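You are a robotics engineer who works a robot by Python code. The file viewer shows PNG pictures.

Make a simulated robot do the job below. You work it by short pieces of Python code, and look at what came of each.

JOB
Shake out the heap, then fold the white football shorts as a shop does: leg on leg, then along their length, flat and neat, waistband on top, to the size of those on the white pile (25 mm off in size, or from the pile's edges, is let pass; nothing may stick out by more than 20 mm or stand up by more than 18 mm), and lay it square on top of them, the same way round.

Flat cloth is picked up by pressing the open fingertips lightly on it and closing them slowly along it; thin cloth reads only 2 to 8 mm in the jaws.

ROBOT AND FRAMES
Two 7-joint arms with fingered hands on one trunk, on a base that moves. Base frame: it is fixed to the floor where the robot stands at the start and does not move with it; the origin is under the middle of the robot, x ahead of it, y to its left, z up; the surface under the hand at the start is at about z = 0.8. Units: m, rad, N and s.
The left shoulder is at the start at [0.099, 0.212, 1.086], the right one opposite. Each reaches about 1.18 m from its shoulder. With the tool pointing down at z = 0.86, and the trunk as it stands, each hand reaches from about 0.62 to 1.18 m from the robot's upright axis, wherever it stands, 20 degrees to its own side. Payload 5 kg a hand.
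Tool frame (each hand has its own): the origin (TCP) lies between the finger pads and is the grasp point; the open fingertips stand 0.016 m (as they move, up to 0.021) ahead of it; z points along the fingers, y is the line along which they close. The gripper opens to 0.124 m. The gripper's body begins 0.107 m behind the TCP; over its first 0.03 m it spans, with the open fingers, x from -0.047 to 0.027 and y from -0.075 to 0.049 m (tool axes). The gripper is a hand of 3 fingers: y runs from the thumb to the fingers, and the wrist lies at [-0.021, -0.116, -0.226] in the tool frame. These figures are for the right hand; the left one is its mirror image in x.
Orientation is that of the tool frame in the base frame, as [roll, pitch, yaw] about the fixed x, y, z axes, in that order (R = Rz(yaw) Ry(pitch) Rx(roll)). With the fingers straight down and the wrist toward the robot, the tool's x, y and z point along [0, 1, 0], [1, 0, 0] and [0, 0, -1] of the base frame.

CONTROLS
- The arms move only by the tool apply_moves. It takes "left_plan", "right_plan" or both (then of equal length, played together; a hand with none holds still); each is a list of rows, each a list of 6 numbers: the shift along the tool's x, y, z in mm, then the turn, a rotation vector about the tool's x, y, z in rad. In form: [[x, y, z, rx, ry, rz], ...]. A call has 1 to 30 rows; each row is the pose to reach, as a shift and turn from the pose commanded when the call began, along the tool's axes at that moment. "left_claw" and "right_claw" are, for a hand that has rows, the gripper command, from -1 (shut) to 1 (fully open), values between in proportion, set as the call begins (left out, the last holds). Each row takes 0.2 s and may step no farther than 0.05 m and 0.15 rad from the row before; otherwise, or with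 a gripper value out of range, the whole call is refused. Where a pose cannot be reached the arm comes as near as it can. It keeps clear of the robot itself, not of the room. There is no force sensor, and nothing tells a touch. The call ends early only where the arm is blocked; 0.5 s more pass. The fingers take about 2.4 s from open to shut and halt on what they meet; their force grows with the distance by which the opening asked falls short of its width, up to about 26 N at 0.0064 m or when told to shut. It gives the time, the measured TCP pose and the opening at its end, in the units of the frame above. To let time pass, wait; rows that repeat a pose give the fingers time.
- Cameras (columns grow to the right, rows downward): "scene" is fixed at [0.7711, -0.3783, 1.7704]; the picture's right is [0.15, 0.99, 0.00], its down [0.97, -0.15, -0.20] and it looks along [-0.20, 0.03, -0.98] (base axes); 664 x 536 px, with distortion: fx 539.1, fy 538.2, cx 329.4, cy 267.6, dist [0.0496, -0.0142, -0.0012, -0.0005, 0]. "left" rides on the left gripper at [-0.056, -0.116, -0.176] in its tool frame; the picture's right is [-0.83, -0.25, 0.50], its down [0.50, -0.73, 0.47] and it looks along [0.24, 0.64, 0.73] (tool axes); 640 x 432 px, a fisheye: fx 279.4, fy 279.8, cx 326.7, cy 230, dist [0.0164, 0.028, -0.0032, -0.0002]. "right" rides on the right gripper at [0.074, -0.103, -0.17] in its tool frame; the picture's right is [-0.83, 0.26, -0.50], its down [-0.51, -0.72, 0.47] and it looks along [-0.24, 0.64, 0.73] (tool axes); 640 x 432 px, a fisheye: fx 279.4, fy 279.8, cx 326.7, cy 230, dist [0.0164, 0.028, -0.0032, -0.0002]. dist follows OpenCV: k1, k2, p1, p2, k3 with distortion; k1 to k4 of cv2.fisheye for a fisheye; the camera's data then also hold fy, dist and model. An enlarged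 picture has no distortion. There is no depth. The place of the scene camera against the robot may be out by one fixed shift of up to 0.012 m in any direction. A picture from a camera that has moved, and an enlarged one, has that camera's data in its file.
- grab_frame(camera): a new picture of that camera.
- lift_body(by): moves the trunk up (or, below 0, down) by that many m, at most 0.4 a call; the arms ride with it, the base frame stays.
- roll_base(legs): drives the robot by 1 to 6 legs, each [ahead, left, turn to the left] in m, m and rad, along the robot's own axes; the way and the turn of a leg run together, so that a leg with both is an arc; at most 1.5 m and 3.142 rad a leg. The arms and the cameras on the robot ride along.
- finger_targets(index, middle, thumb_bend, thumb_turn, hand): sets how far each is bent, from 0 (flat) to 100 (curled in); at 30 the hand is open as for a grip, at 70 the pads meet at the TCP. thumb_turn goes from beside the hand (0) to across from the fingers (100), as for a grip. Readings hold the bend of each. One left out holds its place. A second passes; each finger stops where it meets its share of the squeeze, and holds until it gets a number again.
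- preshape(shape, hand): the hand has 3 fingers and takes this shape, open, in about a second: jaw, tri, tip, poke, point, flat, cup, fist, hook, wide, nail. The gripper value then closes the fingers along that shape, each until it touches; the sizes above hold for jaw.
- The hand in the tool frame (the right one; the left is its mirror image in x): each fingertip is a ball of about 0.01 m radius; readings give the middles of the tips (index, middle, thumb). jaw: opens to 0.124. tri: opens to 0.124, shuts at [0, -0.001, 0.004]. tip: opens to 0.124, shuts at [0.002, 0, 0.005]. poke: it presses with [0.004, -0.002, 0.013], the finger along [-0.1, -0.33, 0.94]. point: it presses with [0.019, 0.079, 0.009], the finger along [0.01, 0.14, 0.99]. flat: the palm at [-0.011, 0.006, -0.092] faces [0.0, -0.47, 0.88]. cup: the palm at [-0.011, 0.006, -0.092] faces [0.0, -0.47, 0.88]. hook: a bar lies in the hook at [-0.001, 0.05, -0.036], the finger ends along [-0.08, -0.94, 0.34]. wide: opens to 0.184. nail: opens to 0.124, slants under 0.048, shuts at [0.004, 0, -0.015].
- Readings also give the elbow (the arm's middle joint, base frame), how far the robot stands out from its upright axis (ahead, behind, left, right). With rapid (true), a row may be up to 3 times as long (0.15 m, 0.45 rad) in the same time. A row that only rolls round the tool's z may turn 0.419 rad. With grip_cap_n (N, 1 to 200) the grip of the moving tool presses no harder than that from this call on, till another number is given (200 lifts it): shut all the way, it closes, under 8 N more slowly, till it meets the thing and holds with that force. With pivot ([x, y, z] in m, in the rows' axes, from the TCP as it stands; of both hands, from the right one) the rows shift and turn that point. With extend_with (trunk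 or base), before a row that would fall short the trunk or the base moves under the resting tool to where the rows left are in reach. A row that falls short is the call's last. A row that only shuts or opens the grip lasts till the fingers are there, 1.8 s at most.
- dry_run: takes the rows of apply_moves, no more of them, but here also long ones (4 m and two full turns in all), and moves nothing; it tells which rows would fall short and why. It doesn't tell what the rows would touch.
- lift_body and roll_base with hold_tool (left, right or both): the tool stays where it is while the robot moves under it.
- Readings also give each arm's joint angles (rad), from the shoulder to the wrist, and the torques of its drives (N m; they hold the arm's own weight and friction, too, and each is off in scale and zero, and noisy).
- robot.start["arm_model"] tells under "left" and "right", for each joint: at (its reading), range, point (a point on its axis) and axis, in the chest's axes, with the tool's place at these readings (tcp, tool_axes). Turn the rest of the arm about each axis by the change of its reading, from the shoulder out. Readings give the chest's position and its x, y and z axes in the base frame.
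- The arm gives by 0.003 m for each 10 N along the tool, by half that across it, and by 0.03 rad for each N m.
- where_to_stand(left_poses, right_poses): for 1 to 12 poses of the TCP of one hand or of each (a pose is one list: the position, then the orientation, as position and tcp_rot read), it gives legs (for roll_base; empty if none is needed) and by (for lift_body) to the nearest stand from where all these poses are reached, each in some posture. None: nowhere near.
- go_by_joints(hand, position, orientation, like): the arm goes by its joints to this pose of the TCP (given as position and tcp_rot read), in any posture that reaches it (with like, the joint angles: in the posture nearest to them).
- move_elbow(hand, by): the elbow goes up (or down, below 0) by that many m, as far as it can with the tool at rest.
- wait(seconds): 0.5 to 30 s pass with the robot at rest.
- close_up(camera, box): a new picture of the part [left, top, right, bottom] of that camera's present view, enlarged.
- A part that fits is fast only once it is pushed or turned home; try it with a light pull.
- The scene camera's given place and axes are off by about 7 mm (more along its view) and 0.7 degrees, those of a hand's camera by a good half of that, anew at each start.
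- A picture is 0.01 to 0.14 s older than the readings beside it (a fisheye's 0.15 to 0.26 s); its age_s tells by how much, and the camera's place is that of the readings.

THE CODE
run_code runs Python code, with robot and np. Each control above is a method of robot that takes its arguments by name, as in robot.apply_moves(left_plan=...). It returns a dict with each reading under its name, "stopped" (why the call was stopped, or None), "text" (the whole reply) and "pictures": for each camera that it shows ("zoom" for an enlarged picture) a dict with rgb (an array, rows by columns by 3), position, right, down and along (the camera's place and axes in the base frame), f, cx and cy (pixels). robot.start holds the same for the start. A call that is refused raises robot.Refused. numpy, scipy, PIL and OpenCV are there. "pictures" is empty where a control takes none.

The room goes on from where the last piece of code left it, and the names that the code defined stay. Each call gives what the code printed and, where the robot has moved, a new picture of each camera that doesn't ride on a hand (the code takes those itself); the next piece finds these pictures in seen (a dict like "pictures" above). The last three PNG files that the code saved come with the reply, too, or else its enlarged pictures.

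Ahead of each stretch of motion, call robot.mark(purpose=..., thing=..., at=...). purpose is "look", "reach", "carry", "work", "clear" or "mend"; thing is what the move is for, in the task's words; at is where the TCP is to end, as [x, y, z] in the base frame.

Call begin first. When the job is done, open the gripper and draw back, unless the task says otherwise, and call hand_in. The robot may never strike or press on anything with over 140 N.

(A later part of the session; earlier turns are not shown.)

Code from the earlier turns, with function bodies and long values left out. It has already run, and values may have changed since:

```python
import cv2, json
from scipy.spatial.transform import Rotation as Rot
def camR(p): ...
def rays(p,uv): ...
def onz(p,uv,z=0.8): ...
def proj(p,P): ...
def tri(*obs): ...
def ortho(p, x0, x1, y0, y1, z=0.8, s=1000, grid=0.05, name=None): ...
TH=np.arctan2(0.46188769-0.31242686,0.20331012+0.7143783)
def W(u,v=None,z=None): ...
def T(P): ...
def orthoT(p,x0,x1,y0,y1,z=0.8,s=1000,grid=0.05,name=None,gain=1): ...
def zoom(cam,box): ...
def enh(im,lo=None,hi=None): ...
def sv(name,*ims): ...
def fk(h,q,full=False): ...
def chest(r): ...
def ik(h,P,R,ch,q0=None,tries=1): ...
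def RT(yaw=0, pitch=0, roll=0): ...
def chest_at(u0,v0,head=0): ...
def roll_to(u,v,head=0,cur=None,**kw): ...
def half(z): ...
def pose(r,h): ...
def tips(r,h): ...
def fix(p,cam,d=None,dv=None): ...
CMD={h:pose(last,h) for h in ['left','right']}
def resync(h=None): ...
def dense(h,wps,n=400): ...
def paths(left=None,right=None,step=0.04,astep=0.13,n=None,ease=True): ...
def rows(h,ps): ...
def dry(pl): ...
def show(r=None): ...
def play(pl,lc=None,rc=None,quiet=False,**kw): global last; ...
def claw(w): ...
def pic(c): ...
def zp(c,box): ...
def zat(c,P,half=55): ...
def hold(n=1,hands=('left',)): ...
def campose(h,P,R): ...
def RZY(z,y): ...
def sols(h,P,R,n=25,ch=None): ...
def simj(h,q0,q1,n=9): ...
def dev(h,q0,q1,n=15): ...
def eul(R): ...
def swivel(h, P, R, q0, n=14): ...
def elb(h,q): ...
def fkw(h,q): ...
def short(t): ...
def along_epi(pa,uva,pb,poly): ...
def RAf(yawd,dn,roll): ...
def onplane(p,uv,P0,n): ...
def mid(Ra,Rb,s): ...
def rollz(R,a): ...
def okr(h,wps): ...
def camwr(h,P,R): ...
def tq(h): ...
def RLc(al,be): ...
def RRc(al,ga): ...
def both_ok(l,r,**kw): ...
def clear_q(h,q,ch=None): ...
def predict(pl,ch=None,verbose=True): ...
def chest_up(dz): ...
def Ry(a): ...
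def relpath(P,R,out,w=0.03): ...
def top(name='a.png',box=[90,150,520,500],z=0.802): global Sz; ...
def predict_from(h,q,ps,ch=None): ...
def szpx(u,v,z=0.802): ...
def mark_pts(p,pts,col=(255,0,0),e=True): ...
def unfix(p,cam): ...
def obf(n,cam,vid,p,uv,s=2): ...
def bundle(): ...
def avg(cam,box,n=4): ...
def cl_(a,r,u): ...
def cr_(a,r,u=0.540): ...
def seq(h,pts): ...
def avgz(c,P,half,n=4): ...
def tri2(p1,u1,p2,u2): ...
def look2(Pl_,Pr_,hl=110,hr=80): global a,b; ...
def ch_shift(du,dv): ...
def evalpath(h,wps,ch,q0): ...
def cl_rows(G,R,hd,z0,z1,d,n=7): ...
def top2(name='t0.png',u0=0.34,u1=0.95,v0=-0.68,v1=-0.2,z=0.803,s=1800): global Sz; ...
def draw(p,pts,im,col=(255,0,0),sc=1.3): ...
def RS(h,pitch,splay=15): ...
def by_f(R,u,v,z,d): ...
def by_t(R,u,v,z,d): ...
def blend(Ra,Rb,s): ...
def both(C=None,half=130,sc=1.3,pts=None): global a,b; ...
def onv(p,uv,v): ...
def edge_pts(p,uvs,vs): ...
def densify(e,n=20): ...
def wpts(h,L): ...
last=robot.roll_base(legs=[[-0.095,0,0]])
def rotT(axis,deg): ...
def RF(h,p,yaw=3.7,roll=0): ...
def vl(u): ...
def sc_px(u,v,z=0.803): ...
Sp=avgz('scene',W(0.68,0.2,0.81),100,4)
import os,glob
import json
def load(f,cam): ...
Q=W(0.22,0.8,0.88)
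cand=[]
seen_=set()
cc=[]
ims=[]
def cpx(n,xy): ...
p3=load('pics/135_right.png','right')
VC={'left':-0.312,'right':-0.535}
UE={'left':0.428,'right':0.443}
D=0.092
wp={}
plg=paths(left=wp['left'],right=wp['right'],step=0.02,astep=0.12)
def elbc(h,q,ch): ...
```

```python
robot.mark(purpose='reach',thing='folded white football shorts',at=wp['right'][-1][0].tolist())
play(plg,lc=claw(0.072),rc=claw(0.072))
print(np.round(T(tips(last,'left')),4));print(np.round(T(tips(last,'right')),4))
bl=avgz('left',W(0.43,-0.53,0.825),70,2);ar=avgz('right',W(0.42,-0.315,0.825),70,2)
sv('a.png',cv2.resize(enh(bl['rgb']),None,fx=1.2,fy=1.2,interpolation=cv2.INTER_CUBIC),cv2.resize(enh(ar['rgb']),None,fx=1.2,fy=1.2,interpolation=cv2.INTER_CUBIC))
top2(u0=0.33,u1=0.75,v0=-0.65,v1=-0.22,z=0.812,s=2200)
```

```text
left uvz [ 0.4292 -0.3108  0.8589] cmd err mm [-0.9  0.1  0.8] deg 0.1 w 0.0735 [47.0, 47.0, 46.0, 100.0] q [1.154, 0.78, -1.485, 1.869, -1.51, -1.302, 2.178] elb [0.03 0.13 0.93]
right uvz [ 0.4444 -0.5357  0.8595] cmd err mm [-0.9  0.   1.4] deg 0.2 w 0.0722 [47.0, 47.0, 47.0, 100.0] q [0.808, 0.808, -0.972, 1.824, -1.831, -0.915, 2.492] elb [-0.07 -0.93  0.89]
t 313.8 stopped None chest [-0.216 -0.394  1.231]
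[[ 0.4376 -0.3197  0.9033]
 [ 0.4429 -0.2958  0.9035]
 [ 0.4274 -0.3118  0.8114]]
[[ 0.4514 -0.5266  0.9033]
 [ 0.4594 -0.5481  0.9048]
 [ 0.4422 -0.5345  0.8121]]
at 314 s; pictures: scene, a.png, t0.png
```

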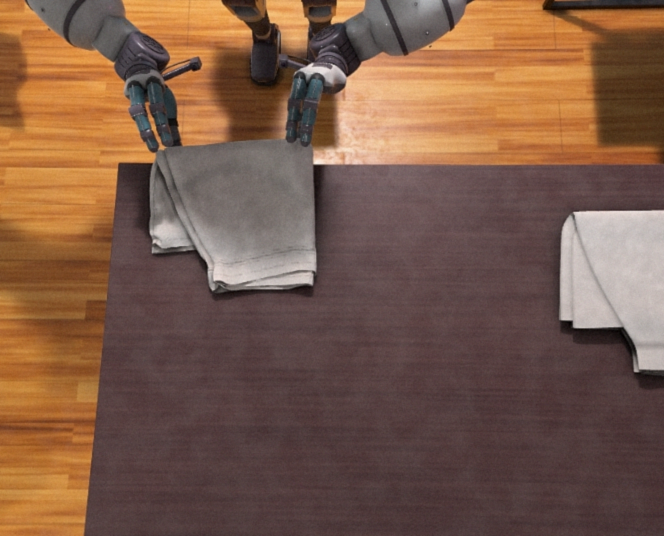

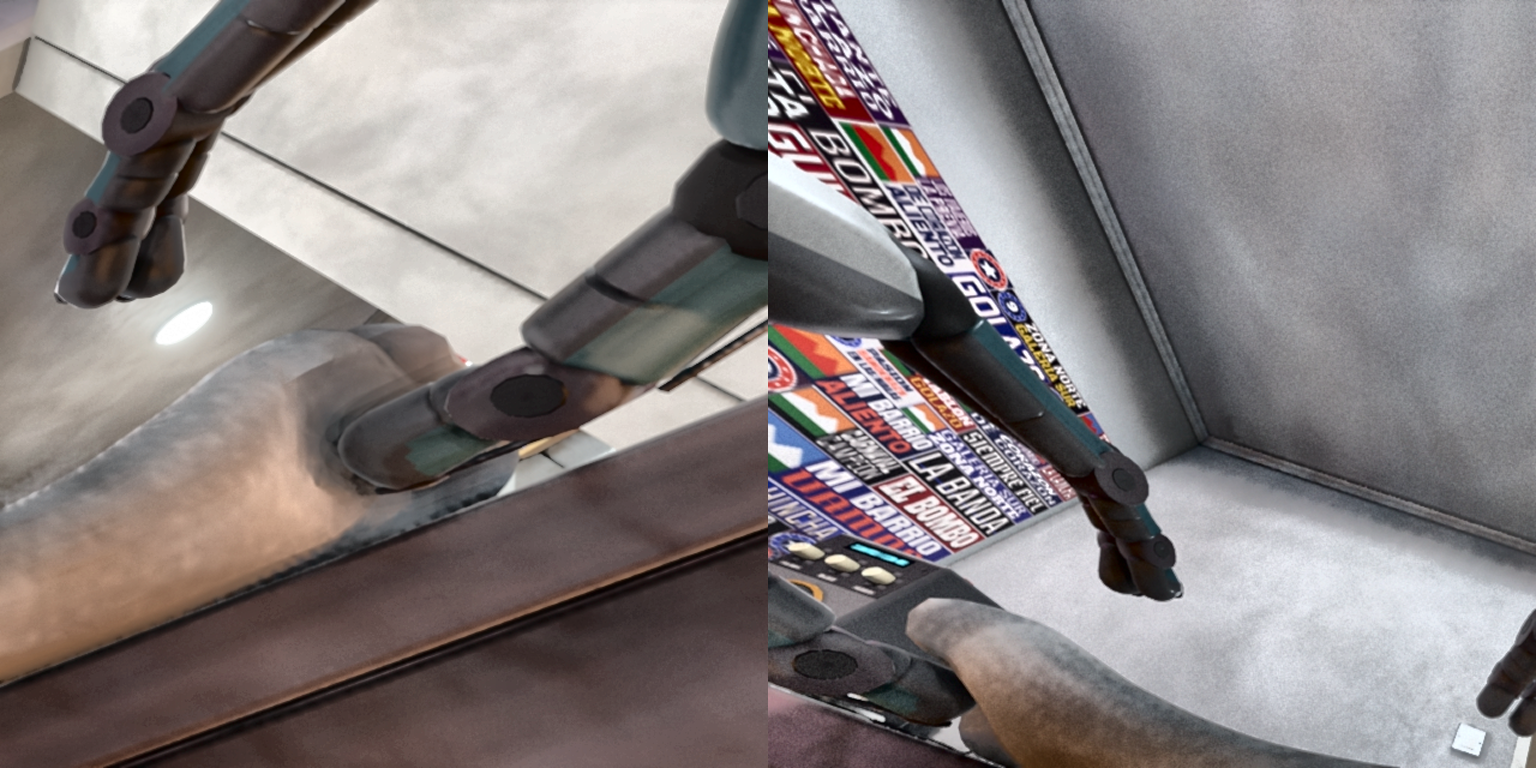

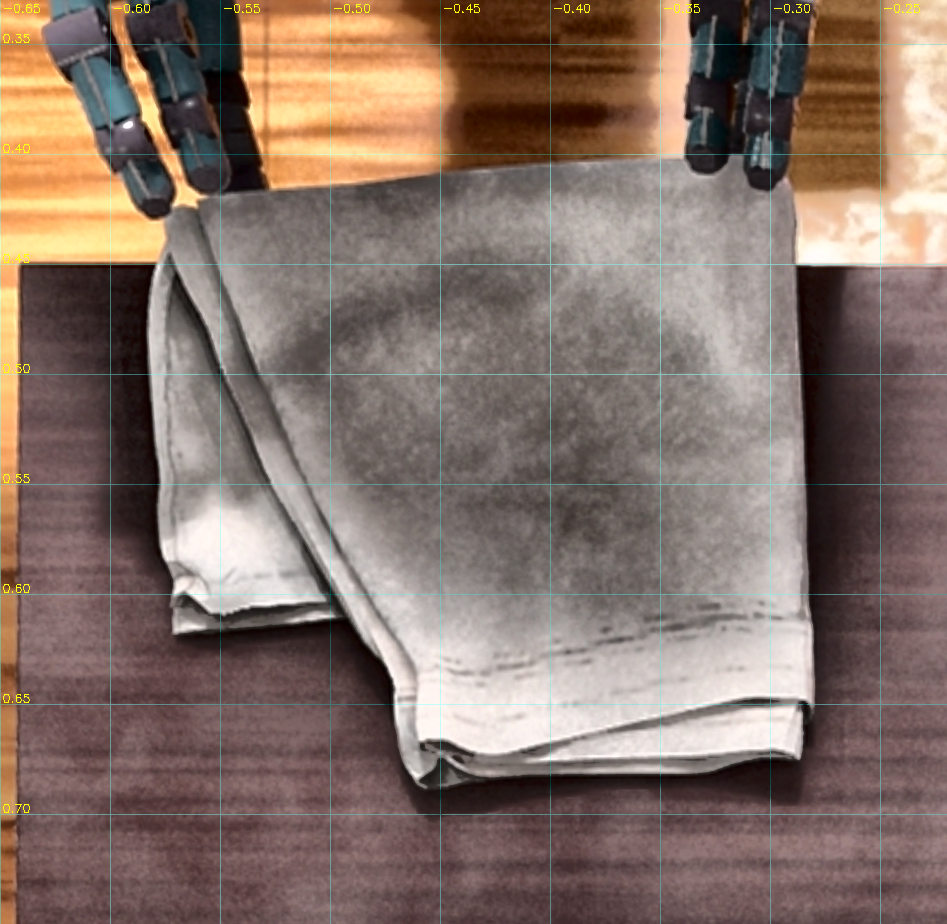

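```python
pl={}
for h in VC:
    L=[]
    for i in range(10):
        s=min(1,(i+1)/6);d=max(0.030,D-0.0104*(i+1.0))
        L.append(by_t(RF(h,83-22*s),UE[h]+0.002*s,VC[h],0.812+0.001*s,d))
    pl[h]=L
dry(pl);c=predict(pl)
if min(c.values())>0.05:
    robot.mark(purpose='reach',thing='folded white football shorts',at=pl['right'][-1][0].tolist())
    play(pl,lc=-1,rc=-1,grip_cap_n=14);tq('left');tq('right')
    bl=avgz('left',W(0.44,-0.53,0.825),60,2);ar=avgz('right',W(0.43,-0.315,0.825),60,2)
    sv('a.png',cv2.resize(enh(bl['rgb']),None,fx=1.2,fy=1.2,interpolation=cv2.INTER_CUBIC),cv2.resize(enh(ar['rgb']),None,fx=1.2,fy=1.2,interpolation=cv2.INTER_CUBIC))
    top2(u0=0.33,u1=0.75,v0=-0.65,v1=-0.22,z=0.812,s=2200)
```

```text
10 rows: every row is in reach
left fingertips at the last pose, as now bent (base frame): [[0.401, -0.389, 0.867], [0.409, -0.365, 0.865], [0.359, -0.376, 0.786]]
right fingertips at the last pose, as now bent (base frame): [[0.381, -0.594, 0.867], [0.385, -0.617, 0.865], [0.337, -0.598, 0.785]]
left min clearance 0.177 at row 1 ik err 0.000 [ 1.18  0.83 -1.45  2.01 -1.06 -1.15  2.02] elbow [0.03 0.15 0.95]
right min clearance 0.152 at row 1 ik err 0.000 [ 0.82  0.87 -0.94  1.97 -1.24 -0.68  2.11] elbow [-0.08 -0.95  0.91]
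left uvz [ 0.4341 -0.3106  0.8289] cmd err mm [-0.2  0.3  1.1] deg 0.2 w 0.0059 [67.0, 68.0, 66.0, 100.0] q [1.168, 0.831, -1.44, 2.014, -1.063, -1.148, 2.012] elb [0.02 0.15 0.95]
right uvz [ 0.448  -0.536   0.8283] cmd err mm [-1.4 -0.3  0.5] deg 0.2 w 0.0015 [67.0, 68.0, 67.0, 100.0] q [0.784, 0.859, -0.899, 1.972, -1.244, -0.66, 2.101] elb [-0.08 -0.95  0.91]
t 316.2 stopped None chest [-0.216 -0.394  1.231]
[23.54, 9.16, 15.25, 12.31, -2.14, -0.73, -0.03] [[-0.0085, 0.0101, 0.0063], [0.0153, 0.012, 0.0051], [0.0008, -0.0202, 0.0039]] [67.0, 68.0, 66.0, 100.0] [ 0.4341 -0.3106  0.8289]
[22.11, 14.75, 13.34, 10.6, -0.89, -1.12, 0.46] [[0.0074, 0.0104, 0.0074], [-0.0147, 0.0114, 0.0048], [-0.0003, -0.0185, 0.0056]] [67.0, 68.0, 67.0, 100.0] [ 0.448  -0.536   0.8283]
at 317 s; pictures: scene, a.png, t0.png
```

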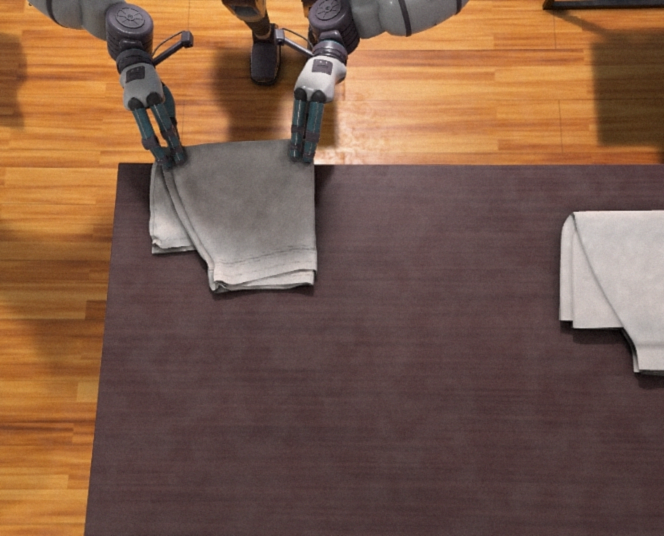

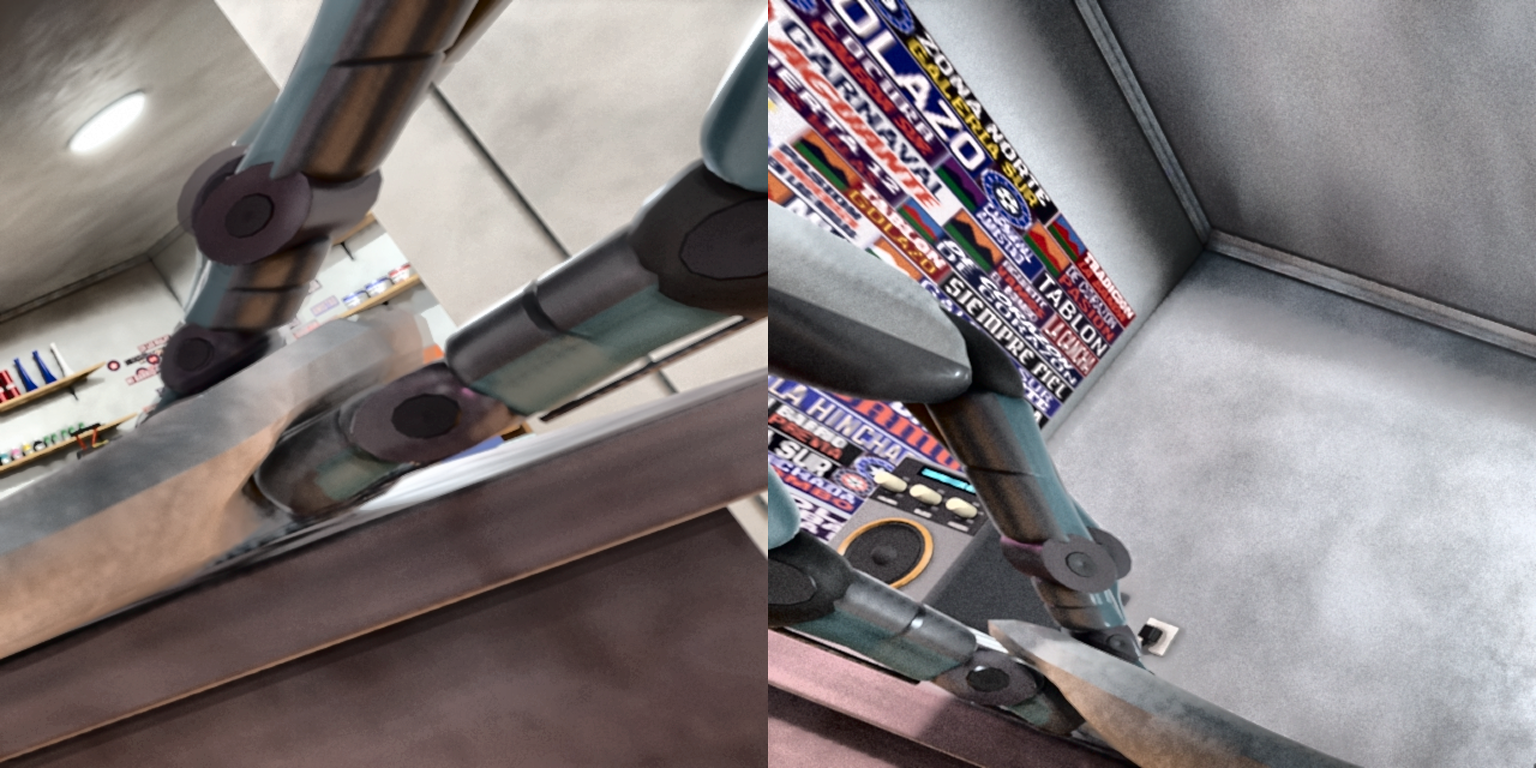

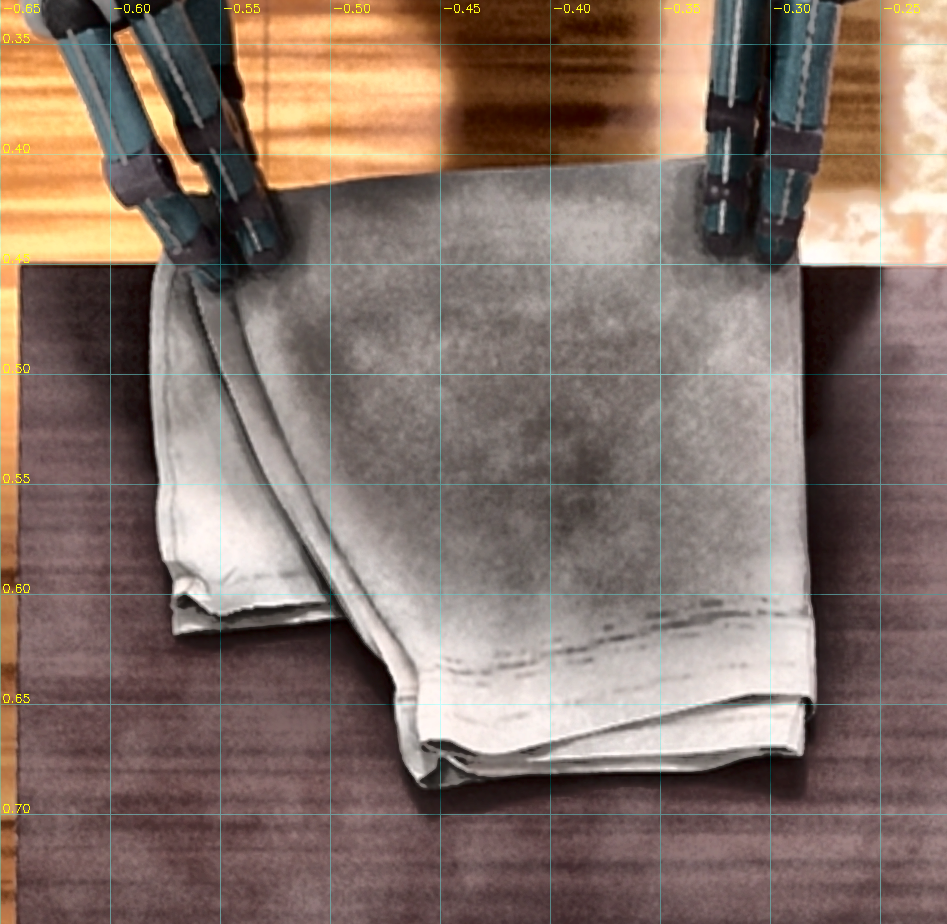

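```python
PL0=T(CMD['left'][0]);PR0=T(CMD['right'][0]);SP=float(np.linalg.norm((PL0-PR0)[:2]));print(PL0,PR0,SP)
MID=(PL0+PR0)/2
def pair(u,v,z,p,yaw=0,sp=None,spl=15):
    sp=sp or SP+0.002;l=np.array([-np.sin(np.radians(yaw)),np.cos(np.radians(yaw)),0])*sp/2;c=np.array([u,v,z])
    return (W(c+l),rotT('z',yaw)@RS('left',p,spl)),(W(c-l),rotT('z',yaw)@RS('right',p,spl))
def pairs(L):
    ps=[pair(*x) for x in L];return dict(left=[p[0] for p in ps],right=[p[1] for p in ps])
LIFT=[(0.447,MID[1],0.875,53,3.7),(0.495,MID[1]+0.003,0.97,38,3.7),(0.57,MID[1]+0.008,1.055,25,3.0),(0.63,-0.40,1.115,18,0)]
pll=paths(**pairs(LIFT),step=0.035,astep=0.1);dry(pll);predict(pll)
qe={}
for h in pll:
    q=np.array(last[h+'_joint angles'])
    for P,R in pll[h]: e,q=ik(h,P,R,chest(last),q0=q)
    qe[h]=q
x,y,th=last['robot x, y, heading'];B0=np.array([x,y,0])
def moved(bu,bv,hd):
    Rz=Rot.from_euler('z',-TH+np.radians(hd)-th).as_matrix();B1=W(bu,bv,0)
    return lambda P,R:(B1+Rz@(P-B0),Rz@R)
VM=0.423-SP/2
DR=[(0.92,VM,1.075,18),(0.83,VM,0.98,20),(0.75,VM,0.972,24),(0.69,VM,0.94,30),(0.572,VM,0.852,40),(0.51,VM,0.86,40),(0.47,VM,0.95,25)]
for bu,bv,hd in ((-0.12,0.10,0),(-0.12,0.14,0),(-0.12,0.06,12),(-0.12,0.10,10),(-0.16,0.10,10),(-0.12,0.10,20)):
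    m=moved(bu,bv,hd);ch=m(*chest(last));s=''
    for h in pll:
        L=[m(*pll[h][-1])]+pairs(DR)[h]
        em,cl,out=evalpath(h,L,ch,qe[h]);E=np.array([elbc(h,np.array(o[1]),ch) for o in out]);Q=np.array([o[1] for o in out])
        s+=' | %s err %.3f cl %.3f elb zmin %.2f vmax %.2f q6max %.2f q4min %.2f'%(h[0],em,cl,E[:,2].min(),E[:,1].max(),Q[:,5].max(),Q[:,3].min())
    print(bu,bv,hd,s)
```

```text
[ 0.43424783 -0.31081755  0.82775831] [ 0.44936475 -0.5356255   0.82775831] 0.2253156422600487
13 rows: every row is in reach
left fingertips at the last pose, as now bent (base frame): [[0.58, -0.394, 1.115], [0.584, -0.371, 1.11], [0.559, -0.382, 1.107]]
right fingertips at the last pose, as now bent (base frame): [[0.545, -0.6, 1.114], [0.544, -0.623, 1.11], [0.522, -0.604, 1.106]]
left min clearance 0.194 at row 1 ik err 0.000 [ 1.92  0.76 -1.24  1.72  0.83 -1.05  1.09] elbow [0.17 0.12 1.18]
right min clearance 0.170 at row 1 ik err 0.000 [ 1.85  0.74 -1.14  1.72  0.82 -1.08  1.03] elbow [ 0.17 -0.91  1.16]
-0.12 0.1 0  | l err 0.000 cl 0.107 elb zmin 1.07 vmax 0.79 q6max -0.51 q4min 1.16 | r err 0.000 cl 0.100 elb zmin 0.92 vmax -0.18 q6max -0.97 q4min 1.11
-0.12 0.14 0  | l err 0.000 cl 0.107 elb zmin 1.06 vmax 0.83 q6max -0.60 q4min 1.20 | r err 0.000 cl 0.104 elb zmin 0.93 vmax -0.17 q6max -0.96 q4min 1.16
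-0.12 0.06 12  | l err 0.000 cl 0.107 elb zmin 0.96 vmax 0.75 q6max -0.34 q4min 0.90 | r err 0.000 cl 0.095 elb zmin 0.94 vmax -0.22 q6max -1.05 q4min 1.26
-0.12 0.1 10  | l err 0.000 cl 0.107 elb zmin 0.97 vmax 0.79 q6max -0.42 q4min 0.99 | r err 0.000 cl 0.099 elb zmin 0.95 vmax -0.20 q6max -1.03 q4min 1.28
-0.16 0.1 10  | l err 0.000 cl 0.107 elb zmin 0.94 vmax 0.77 q6max -0.41 q4min 0.75 | r err 0.000 cl 0.104 elb zmin 0.95 vmax -0.18 q6max -0.95 q4min 1.11
-0.12 0.1 20  | l err 0.000 cl 0.107 elb zmin 0.92 vmax 0.76 q6max -0.42 q4min 0.76 | r err 0.025 cl 0.100 elb zmin 0.97 vmax -0.20 q6max -1.07 q4min 1.42
at 317 s; pictures: scene
```

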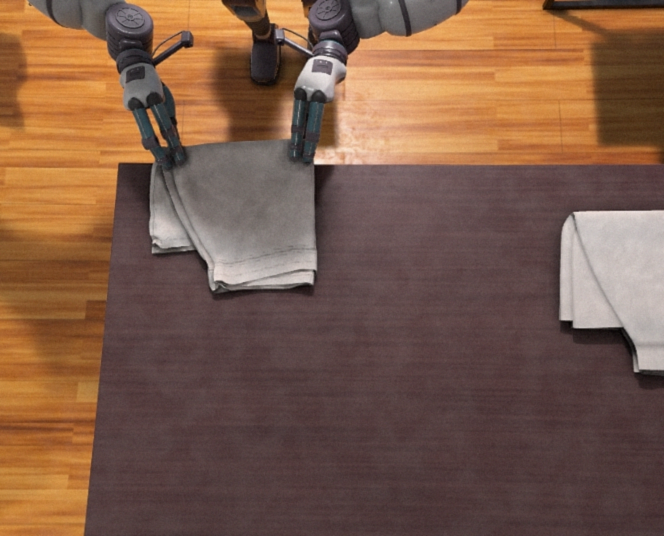

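```python
robot.mark(purpose='carry',thing='folded white football shorts',at=W(0.572,0.31,0.852).tolist())
play(pll);tq('left');tq('right')
both(W(0.64,-0.40,0.99),170)
Sz=avgz('scene',W(0.64,-0.40,1.0),130,2);sv('c.png',cv2.resize(enh(Sz['rgb']),None,fx=1.4,fy=1.4,interpolation=cv2.INTER_CUBIC))
```

```text
left uvz [ 0.629  -0.2862  1.1168] cmd err mm [-1.   0.1  1.8] deg 0.2 w 0.0 [68.0, 71.0, 70.0, 100.0] q [1.925, 0.757, -1.243, 1.726, 0.831, -1.059, 1.1] elb [0.17 0.12 1.18]
right uvz [ 0.6284 -0.5146  1.1157] cmd err mm [-1.6 -0.9  0.7] deg 0.3 w 0.0 [69.0, 71.0, 70.0, 100.0] q [1.841, 0.742, -1.126, 1.723, 0.815, -1.1, 1.028] elb [ 0.17 -0.91  1.15]
t 320.6 stopped None chest [-0.216 -0.394  1.231]
[40.01, 2.23, 21.49, 3.34, -1.73, 1.3, -0.06] [[-0.008, 0.0063, 0.0061], [0.0164, 0.004, 0.0048], [0.0009, -0.0195, 0.0051]] [68.0, 71.0, 70.0, 100.0] [ 0.629  -0.2862  1.1168]
[42.9, 3.1, 19.12, 1.34, -1.02, 1.25, 0.4] [[0.0085, 0.0046, 0.0055], [-0.0144, 0.0061, 0.0048], [-0.0005, -0.018, 0.0057]] [69.0, 71.0, 70.0, 100.0] [ 0.6284 -0.5146  1.1157]
at 323 s; pictures: scene, a.png, c.png
```

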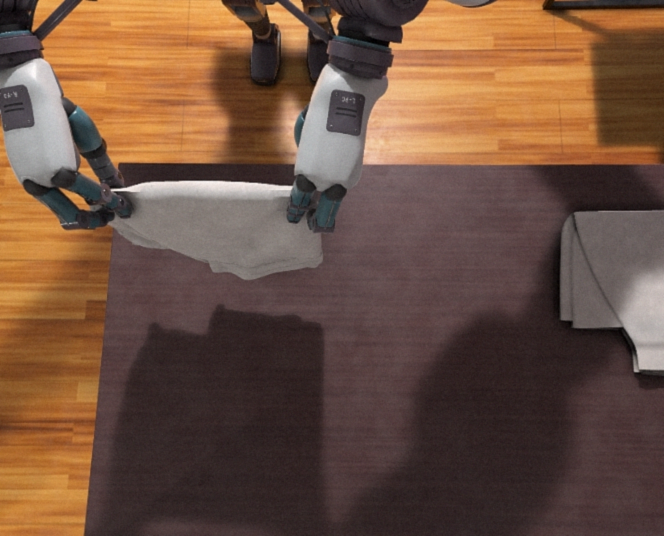

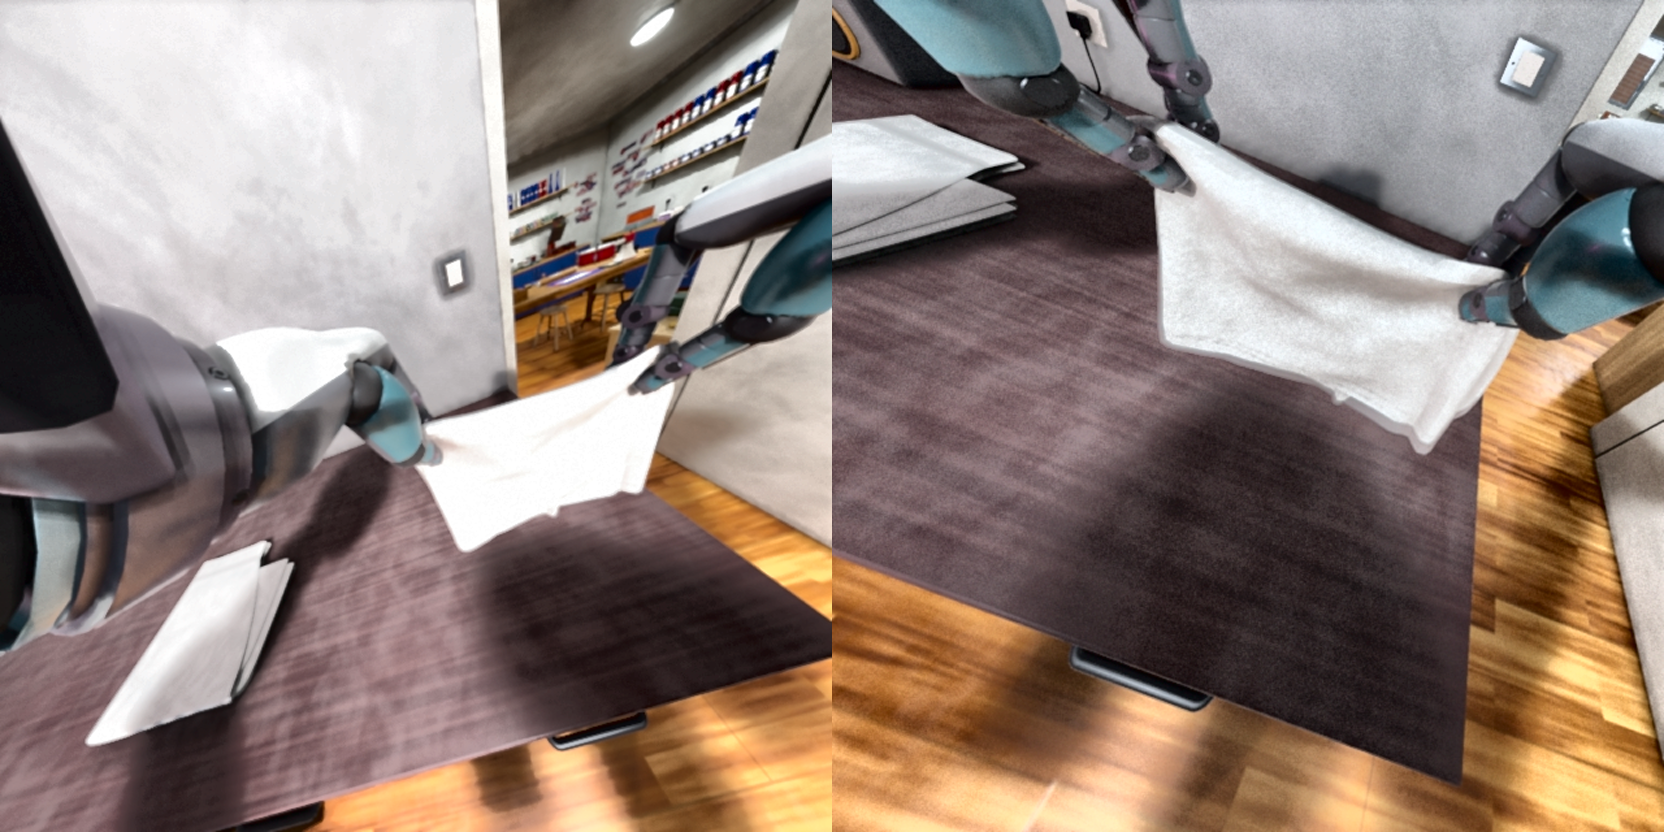

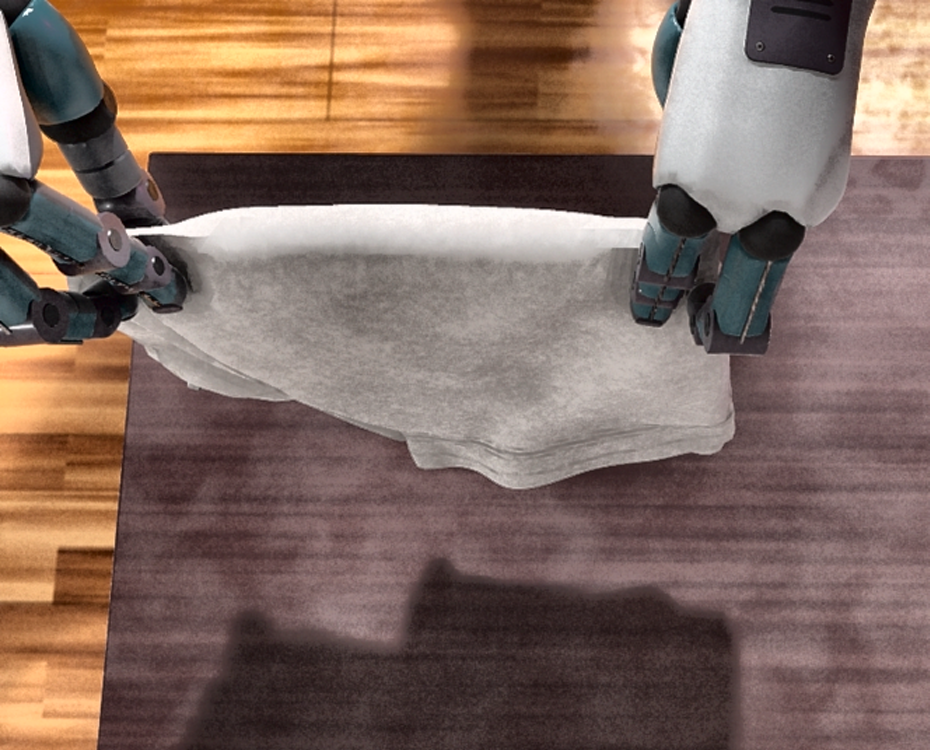

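```python
last=roll_to(-0.12,0.09,0,last['robot x, y, heading']);resync();show()
x,y,th=last['robot x, y, heading'];print('base',np.round(T([x,y,0]),3),np.degrees(th+TH))
Lp=pic('left');Rp=pic('right')
sv('a.png',cv2.resize(enh(Lp['rgb']),None,fx=1.3,fy=1.3,interpolation=cv2.INTER_CUBIC),cv2.resize(enh(Rp['rgb']),None,fx=1.3,fy=1.3,interpolation=cv2.INTER_CUBIC))
```

```text
left uvz [0.7863 0.1941 1.1163] cmd err mm [0. 0. 0.] deg 0.0 w 0.0 [68.0, 71.0, 70.0, 100.0] q [1.923, 0.757, -1.243, 1.728, 0.829, -1.059, 1.101] elb [0.33 0.6  1.18]
right uvz [ 0.7855 -0.0338  1.1156] cmd err mm [0. 0. 0.] deg 0.0 w 0.0 [69.0, 71.0, 70.0, 100.0] q [1.841, 0.742, -1.126, 1.724, 0.812, -1.1, 1.03] elb [ 0.33 -0.43  1.15]
t 327.6 stopped None chest [-0.058  0.087  1.231]
base [-0.114  0.088  0.   ] -0.20345205471669012
at 328 s; pictures: scene, a.png
```

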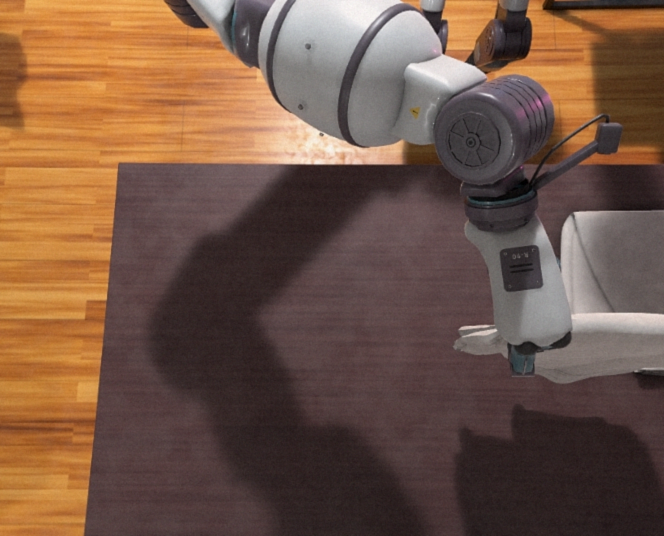

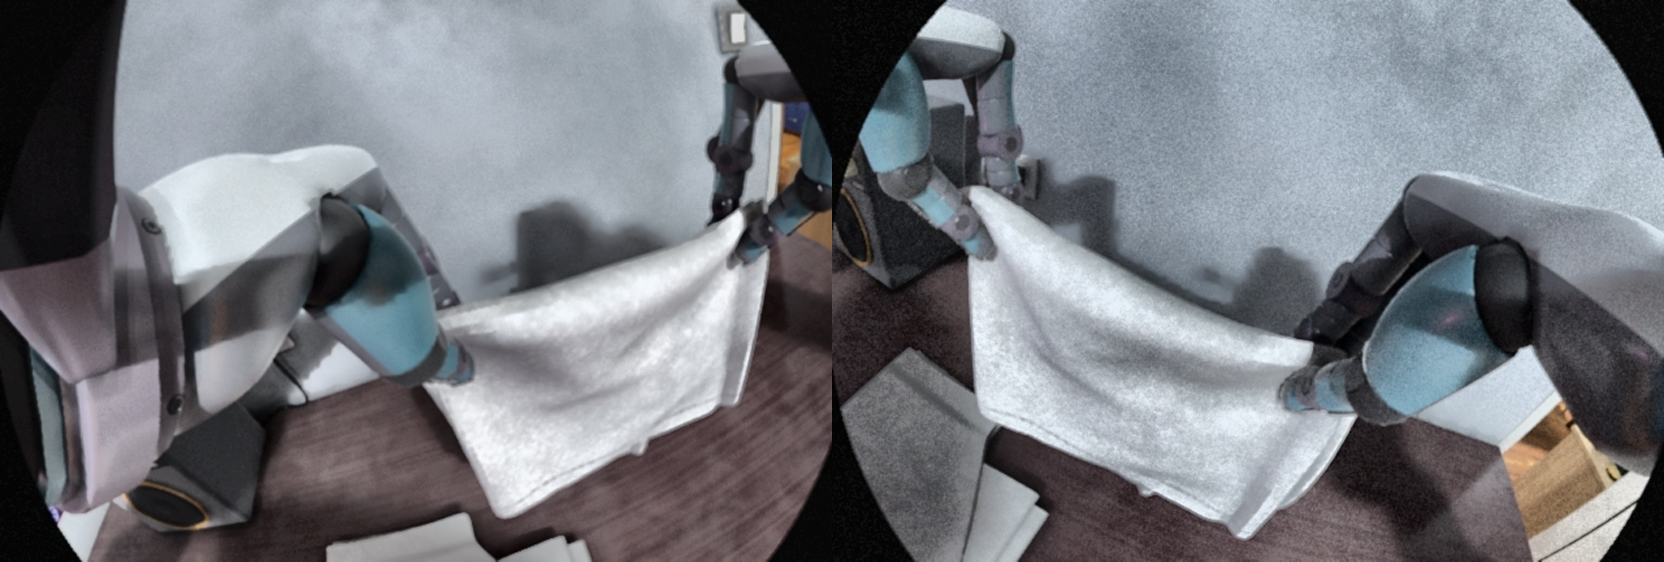

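```python
zl=avgz('left',W(0.82,0.37,0.82),75,3);zr=avgz('right',W(0.80,0.34,0.82),75,3)
sv('a.png',cv2.resize(enh(zl['rgb']),None,fx=1.3,fy=1.3,interpolation=cv2.INTER_CUBIC),cv2.resize(enh(zr['rgb']),None,fx=1.3,fy=1.3,interpolation=cv2.INTER_CUBIC))
sv('c.png',enh(orthoT(Lp,0.70,0.90,0.10,0.50,z=0.824,s=2000,grid=0.02)),enh(orthoT(Rp,0.52,0.90,0.10,0.50,z=0.824,s=2000,grid=0.02)))
```

```text
at 330 s; pictures: a.png, c.png
```

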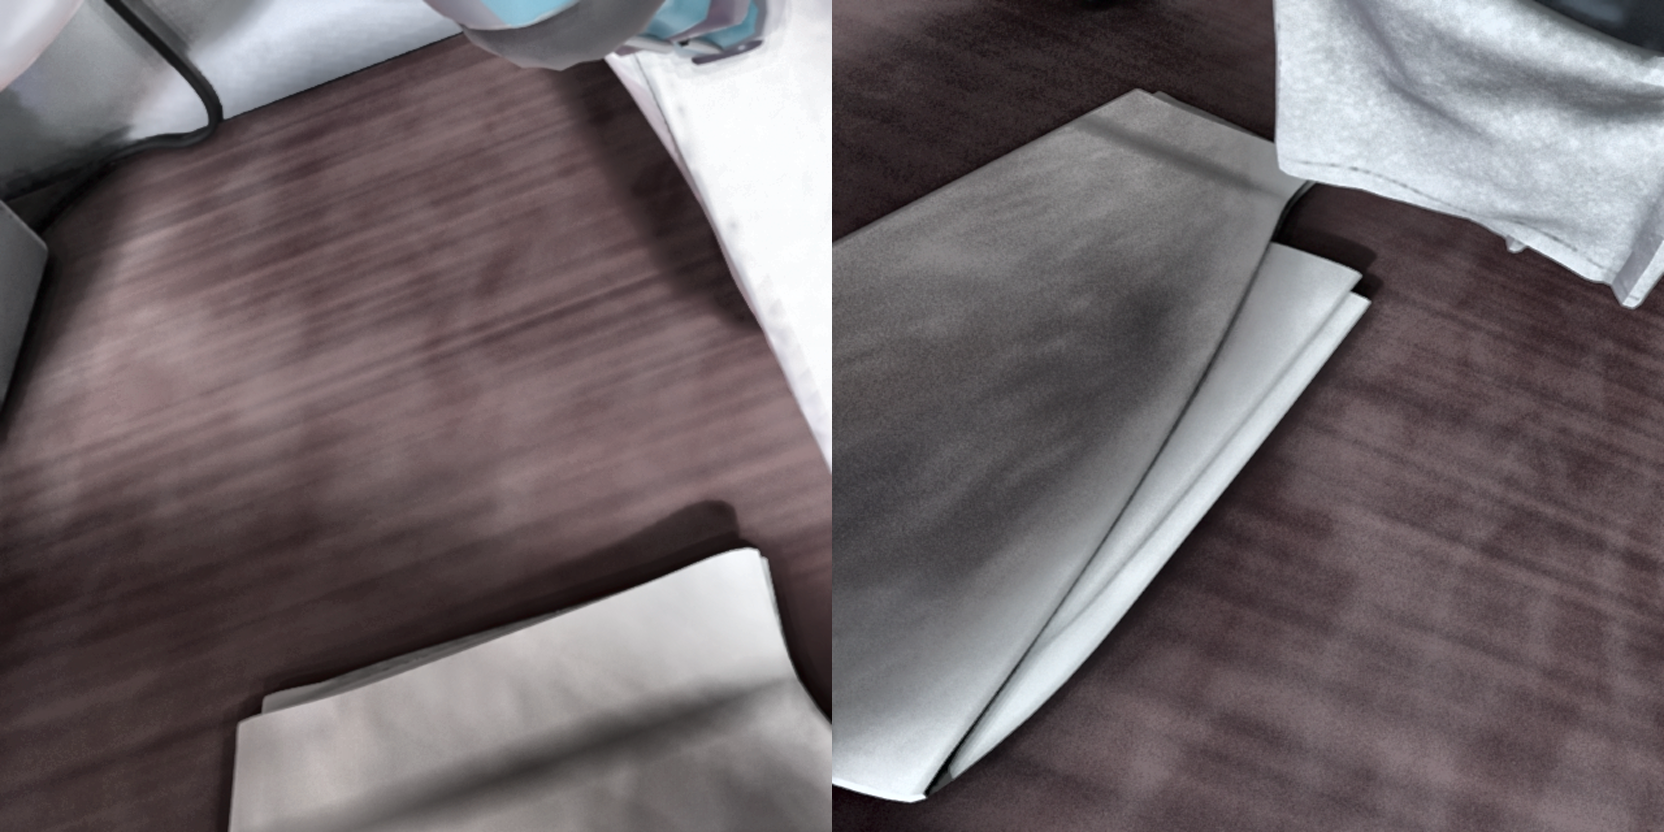

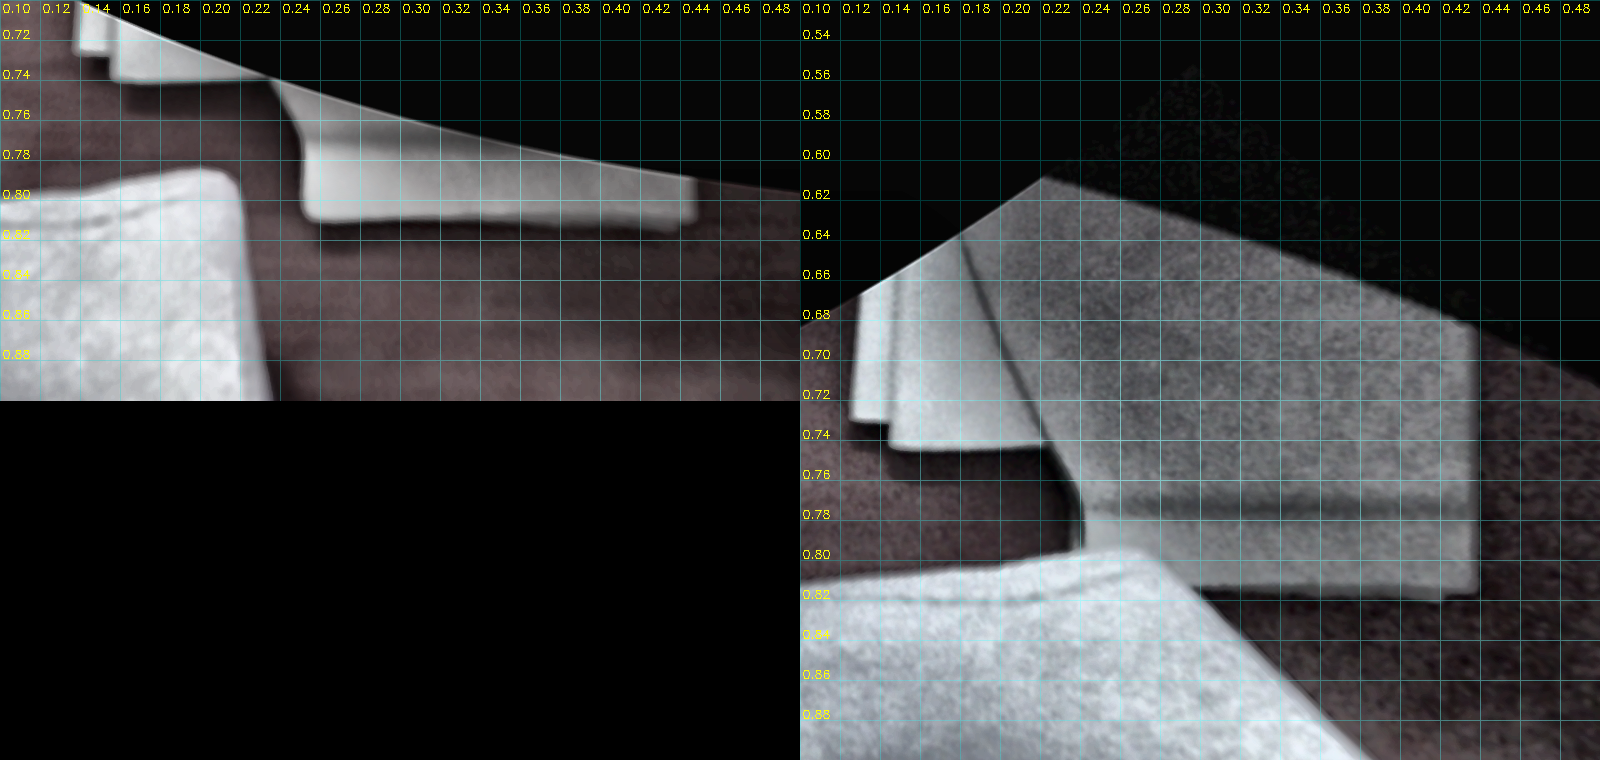

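```python
def t3(*obs):
    X,e=tri(*obs);return np.round(T(X),4),np.round(np.array(e)*1000,1)
A=lambda x,y:(zl,np.array([x,y])/1.3);Bq=lambda x,y:(zr,np.array([x-832,y])/1.3);S=lambda x,y:(Sp,np.array([x,y])/1.4)
def orth(p,u0,v0,x,y,s=2000,z=0.824): return (p,proj(p,W(u0+y/s,v0+x/s,z))[0])
print('far-left top',t3(A(238,722),Bq(1137,89)))
print('far-left lower',t3(A(265,696),Bq(1158,92)))
print('waist right',t3(A(758,549),S(830,673)))
print('hem corner 1 R+S',t3(Bq(1361,275),S(591,519)),'L+S',t3(orth(Lp,0.70,0.10,111,82),S(591,519)),'L+R',t3(orth(Lp,0.70,0.10,111,82),Bq(1361,275)))
print('hem corner 2 R+S',t3(Bq(1370,301),S(545,491)),'L+S',t3(orth(Lp,0.70,0.10,74,55),S(545,491)),'L+R',t3(orth(Lp,0.70,0.10,74,55),Bq(1370,301)))
print('notch R+S',t3(Bq(1272,242),S(775,515)))
print('fold right R+S',t3(Bq(925,797),S(594,90)))
zs=avgz('scene',CMD['right'][0],60,2);im=cv2.resize(enh(zs['rgb']),None,fx=1.3,fy=1.3).copy()
for u in proj(zs,tips(last,'right'))*1.3: cv2.circle(im,(int(u[0]),int(u[1])),4,(255,0,0),-1)
sv('a.png',im)
```

```text
far-left top (array([0.8245, 0.463 , 0.7944]), array([2.8, 2.8]))
far-left lower (array([0.8365, 0.4614, 0.7789]), array([2.5, 2.5]))
waist right (array([0.8128, 0.2562, 0.8145]), array([3.5, 3.5]))
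hem corner 1 R+S (array([0.7454, 0.15  , 0.8204]), array([5., 5.])) L+S (array([0.745 , 0.1559, 0.8158]), array([1.9, 1.9])) L+R (array([0.7501, 0.1531, 0.794 ]), array([0.5, 0.5]))
hem corner 2 R+S (array([0.7324, 0.1308, 0.8196]), array([4.9, 4.9])) L+S (array([0.7319, 0.1368, 0.8137]), array([2.1, 2.1])) L+R (array([0.7362, 0.1332, 0.7925]), array([0.6, 0.6]))
notch R+S (array([0.7444, 0.2306, 0.8209]), array([6.6, 6.6]))
fold right R+S (array([0.5575, 0.145 , 0.8736]), array([4.7, 4.7]))
at 330 s; pictures: a.png
```

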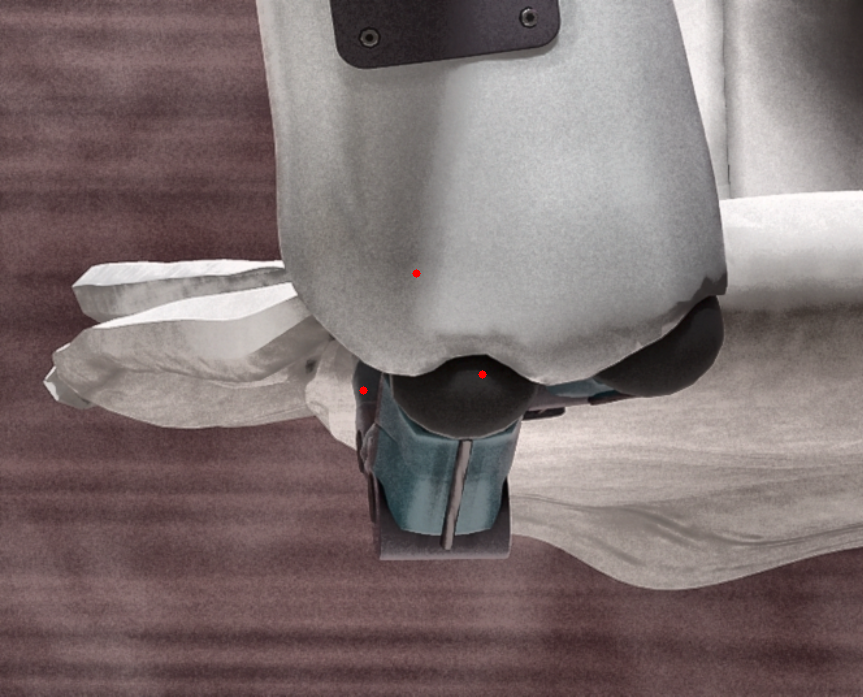

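```python
VM=0.424-SP/2
DR=[(0.86,0.23,1.105,18),(0.905,VM,1.075,18),(0.905,VM,1.032,18),(0.858,VM,1.016,19),(0.826,VM,0.976,20),(0.755,VM,0.966,25)]
pl=paths(**pairs(DR),step=0.028,astep=0.1);dry(pl);c=predict(pl)
if min(c.values())>0.05:
    robot.mark(purpose='carry',thing='folded white football shorts',at=W(0.572,VM,0.847).tolist())
    play(pl)
    both(W(0.79,0.31,0.86),170)
    Sz=avgz('scene',W(0.78,0.2,0.85),110,2);sv('c.png',cv2.resize(enh(Sz['rgb']),None,fx=1.4,fy=1.4,interpolation=cv2.INTER_CUBIC))
```

```text
26 rows: every row is in reach
left fingertips at the last pose, as now bent (base frame): [[0.818, 0.288, 0.965], [0.822, 0.311, 0.96], [0.798, 0.3, 0.954]]
right fingertips at the last pose, as now bent (base frame): [[0.782, 0.083, 0.966], [0.783, 0.06, 0.961], [0.762, 0.077, 0.954]]
left min clearance 0.220 at row 26 ik err 0.000 [ 1.55  1.13 -1.15  1.76  0.75 -0.56  0.96] elbow [0.17 0.72 1.12]
right min clearance 0.192 at row 26 ik err 0.000 [ 1.66  0.4  -1.28  1.71  0.25 -1.14  1.4 ] elbow [ 0.38 -0.28  1.05]
left uvz [0.7544 0.426  0.9667] cmd err mm [-0.6  1.   0.7] deg 0.5 w 0.0 [68.0, 71.0, 70.0, 100.0] q [1.569, 1.138, -1.164, 1.761, 0.726, -0.565, 0.986] elb [0.17 0.72 1.12]
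right uvz [0.7546 0.1985 0.9663] cmd err mm [-0.4  0.8  0.3] deg 0.5 w 0.0 [69.0, 71.0, 70.0, 100.0] q [1.66, 0.398, -1.279, 1.707, 0.253, -1.147, 1.395] elb [ 0.38 -0.28  1.05]
t 336.2 stopped None chest [-0.058  0.088  1.231]
at 337 s; pictures: scene, a.png, c.png
```

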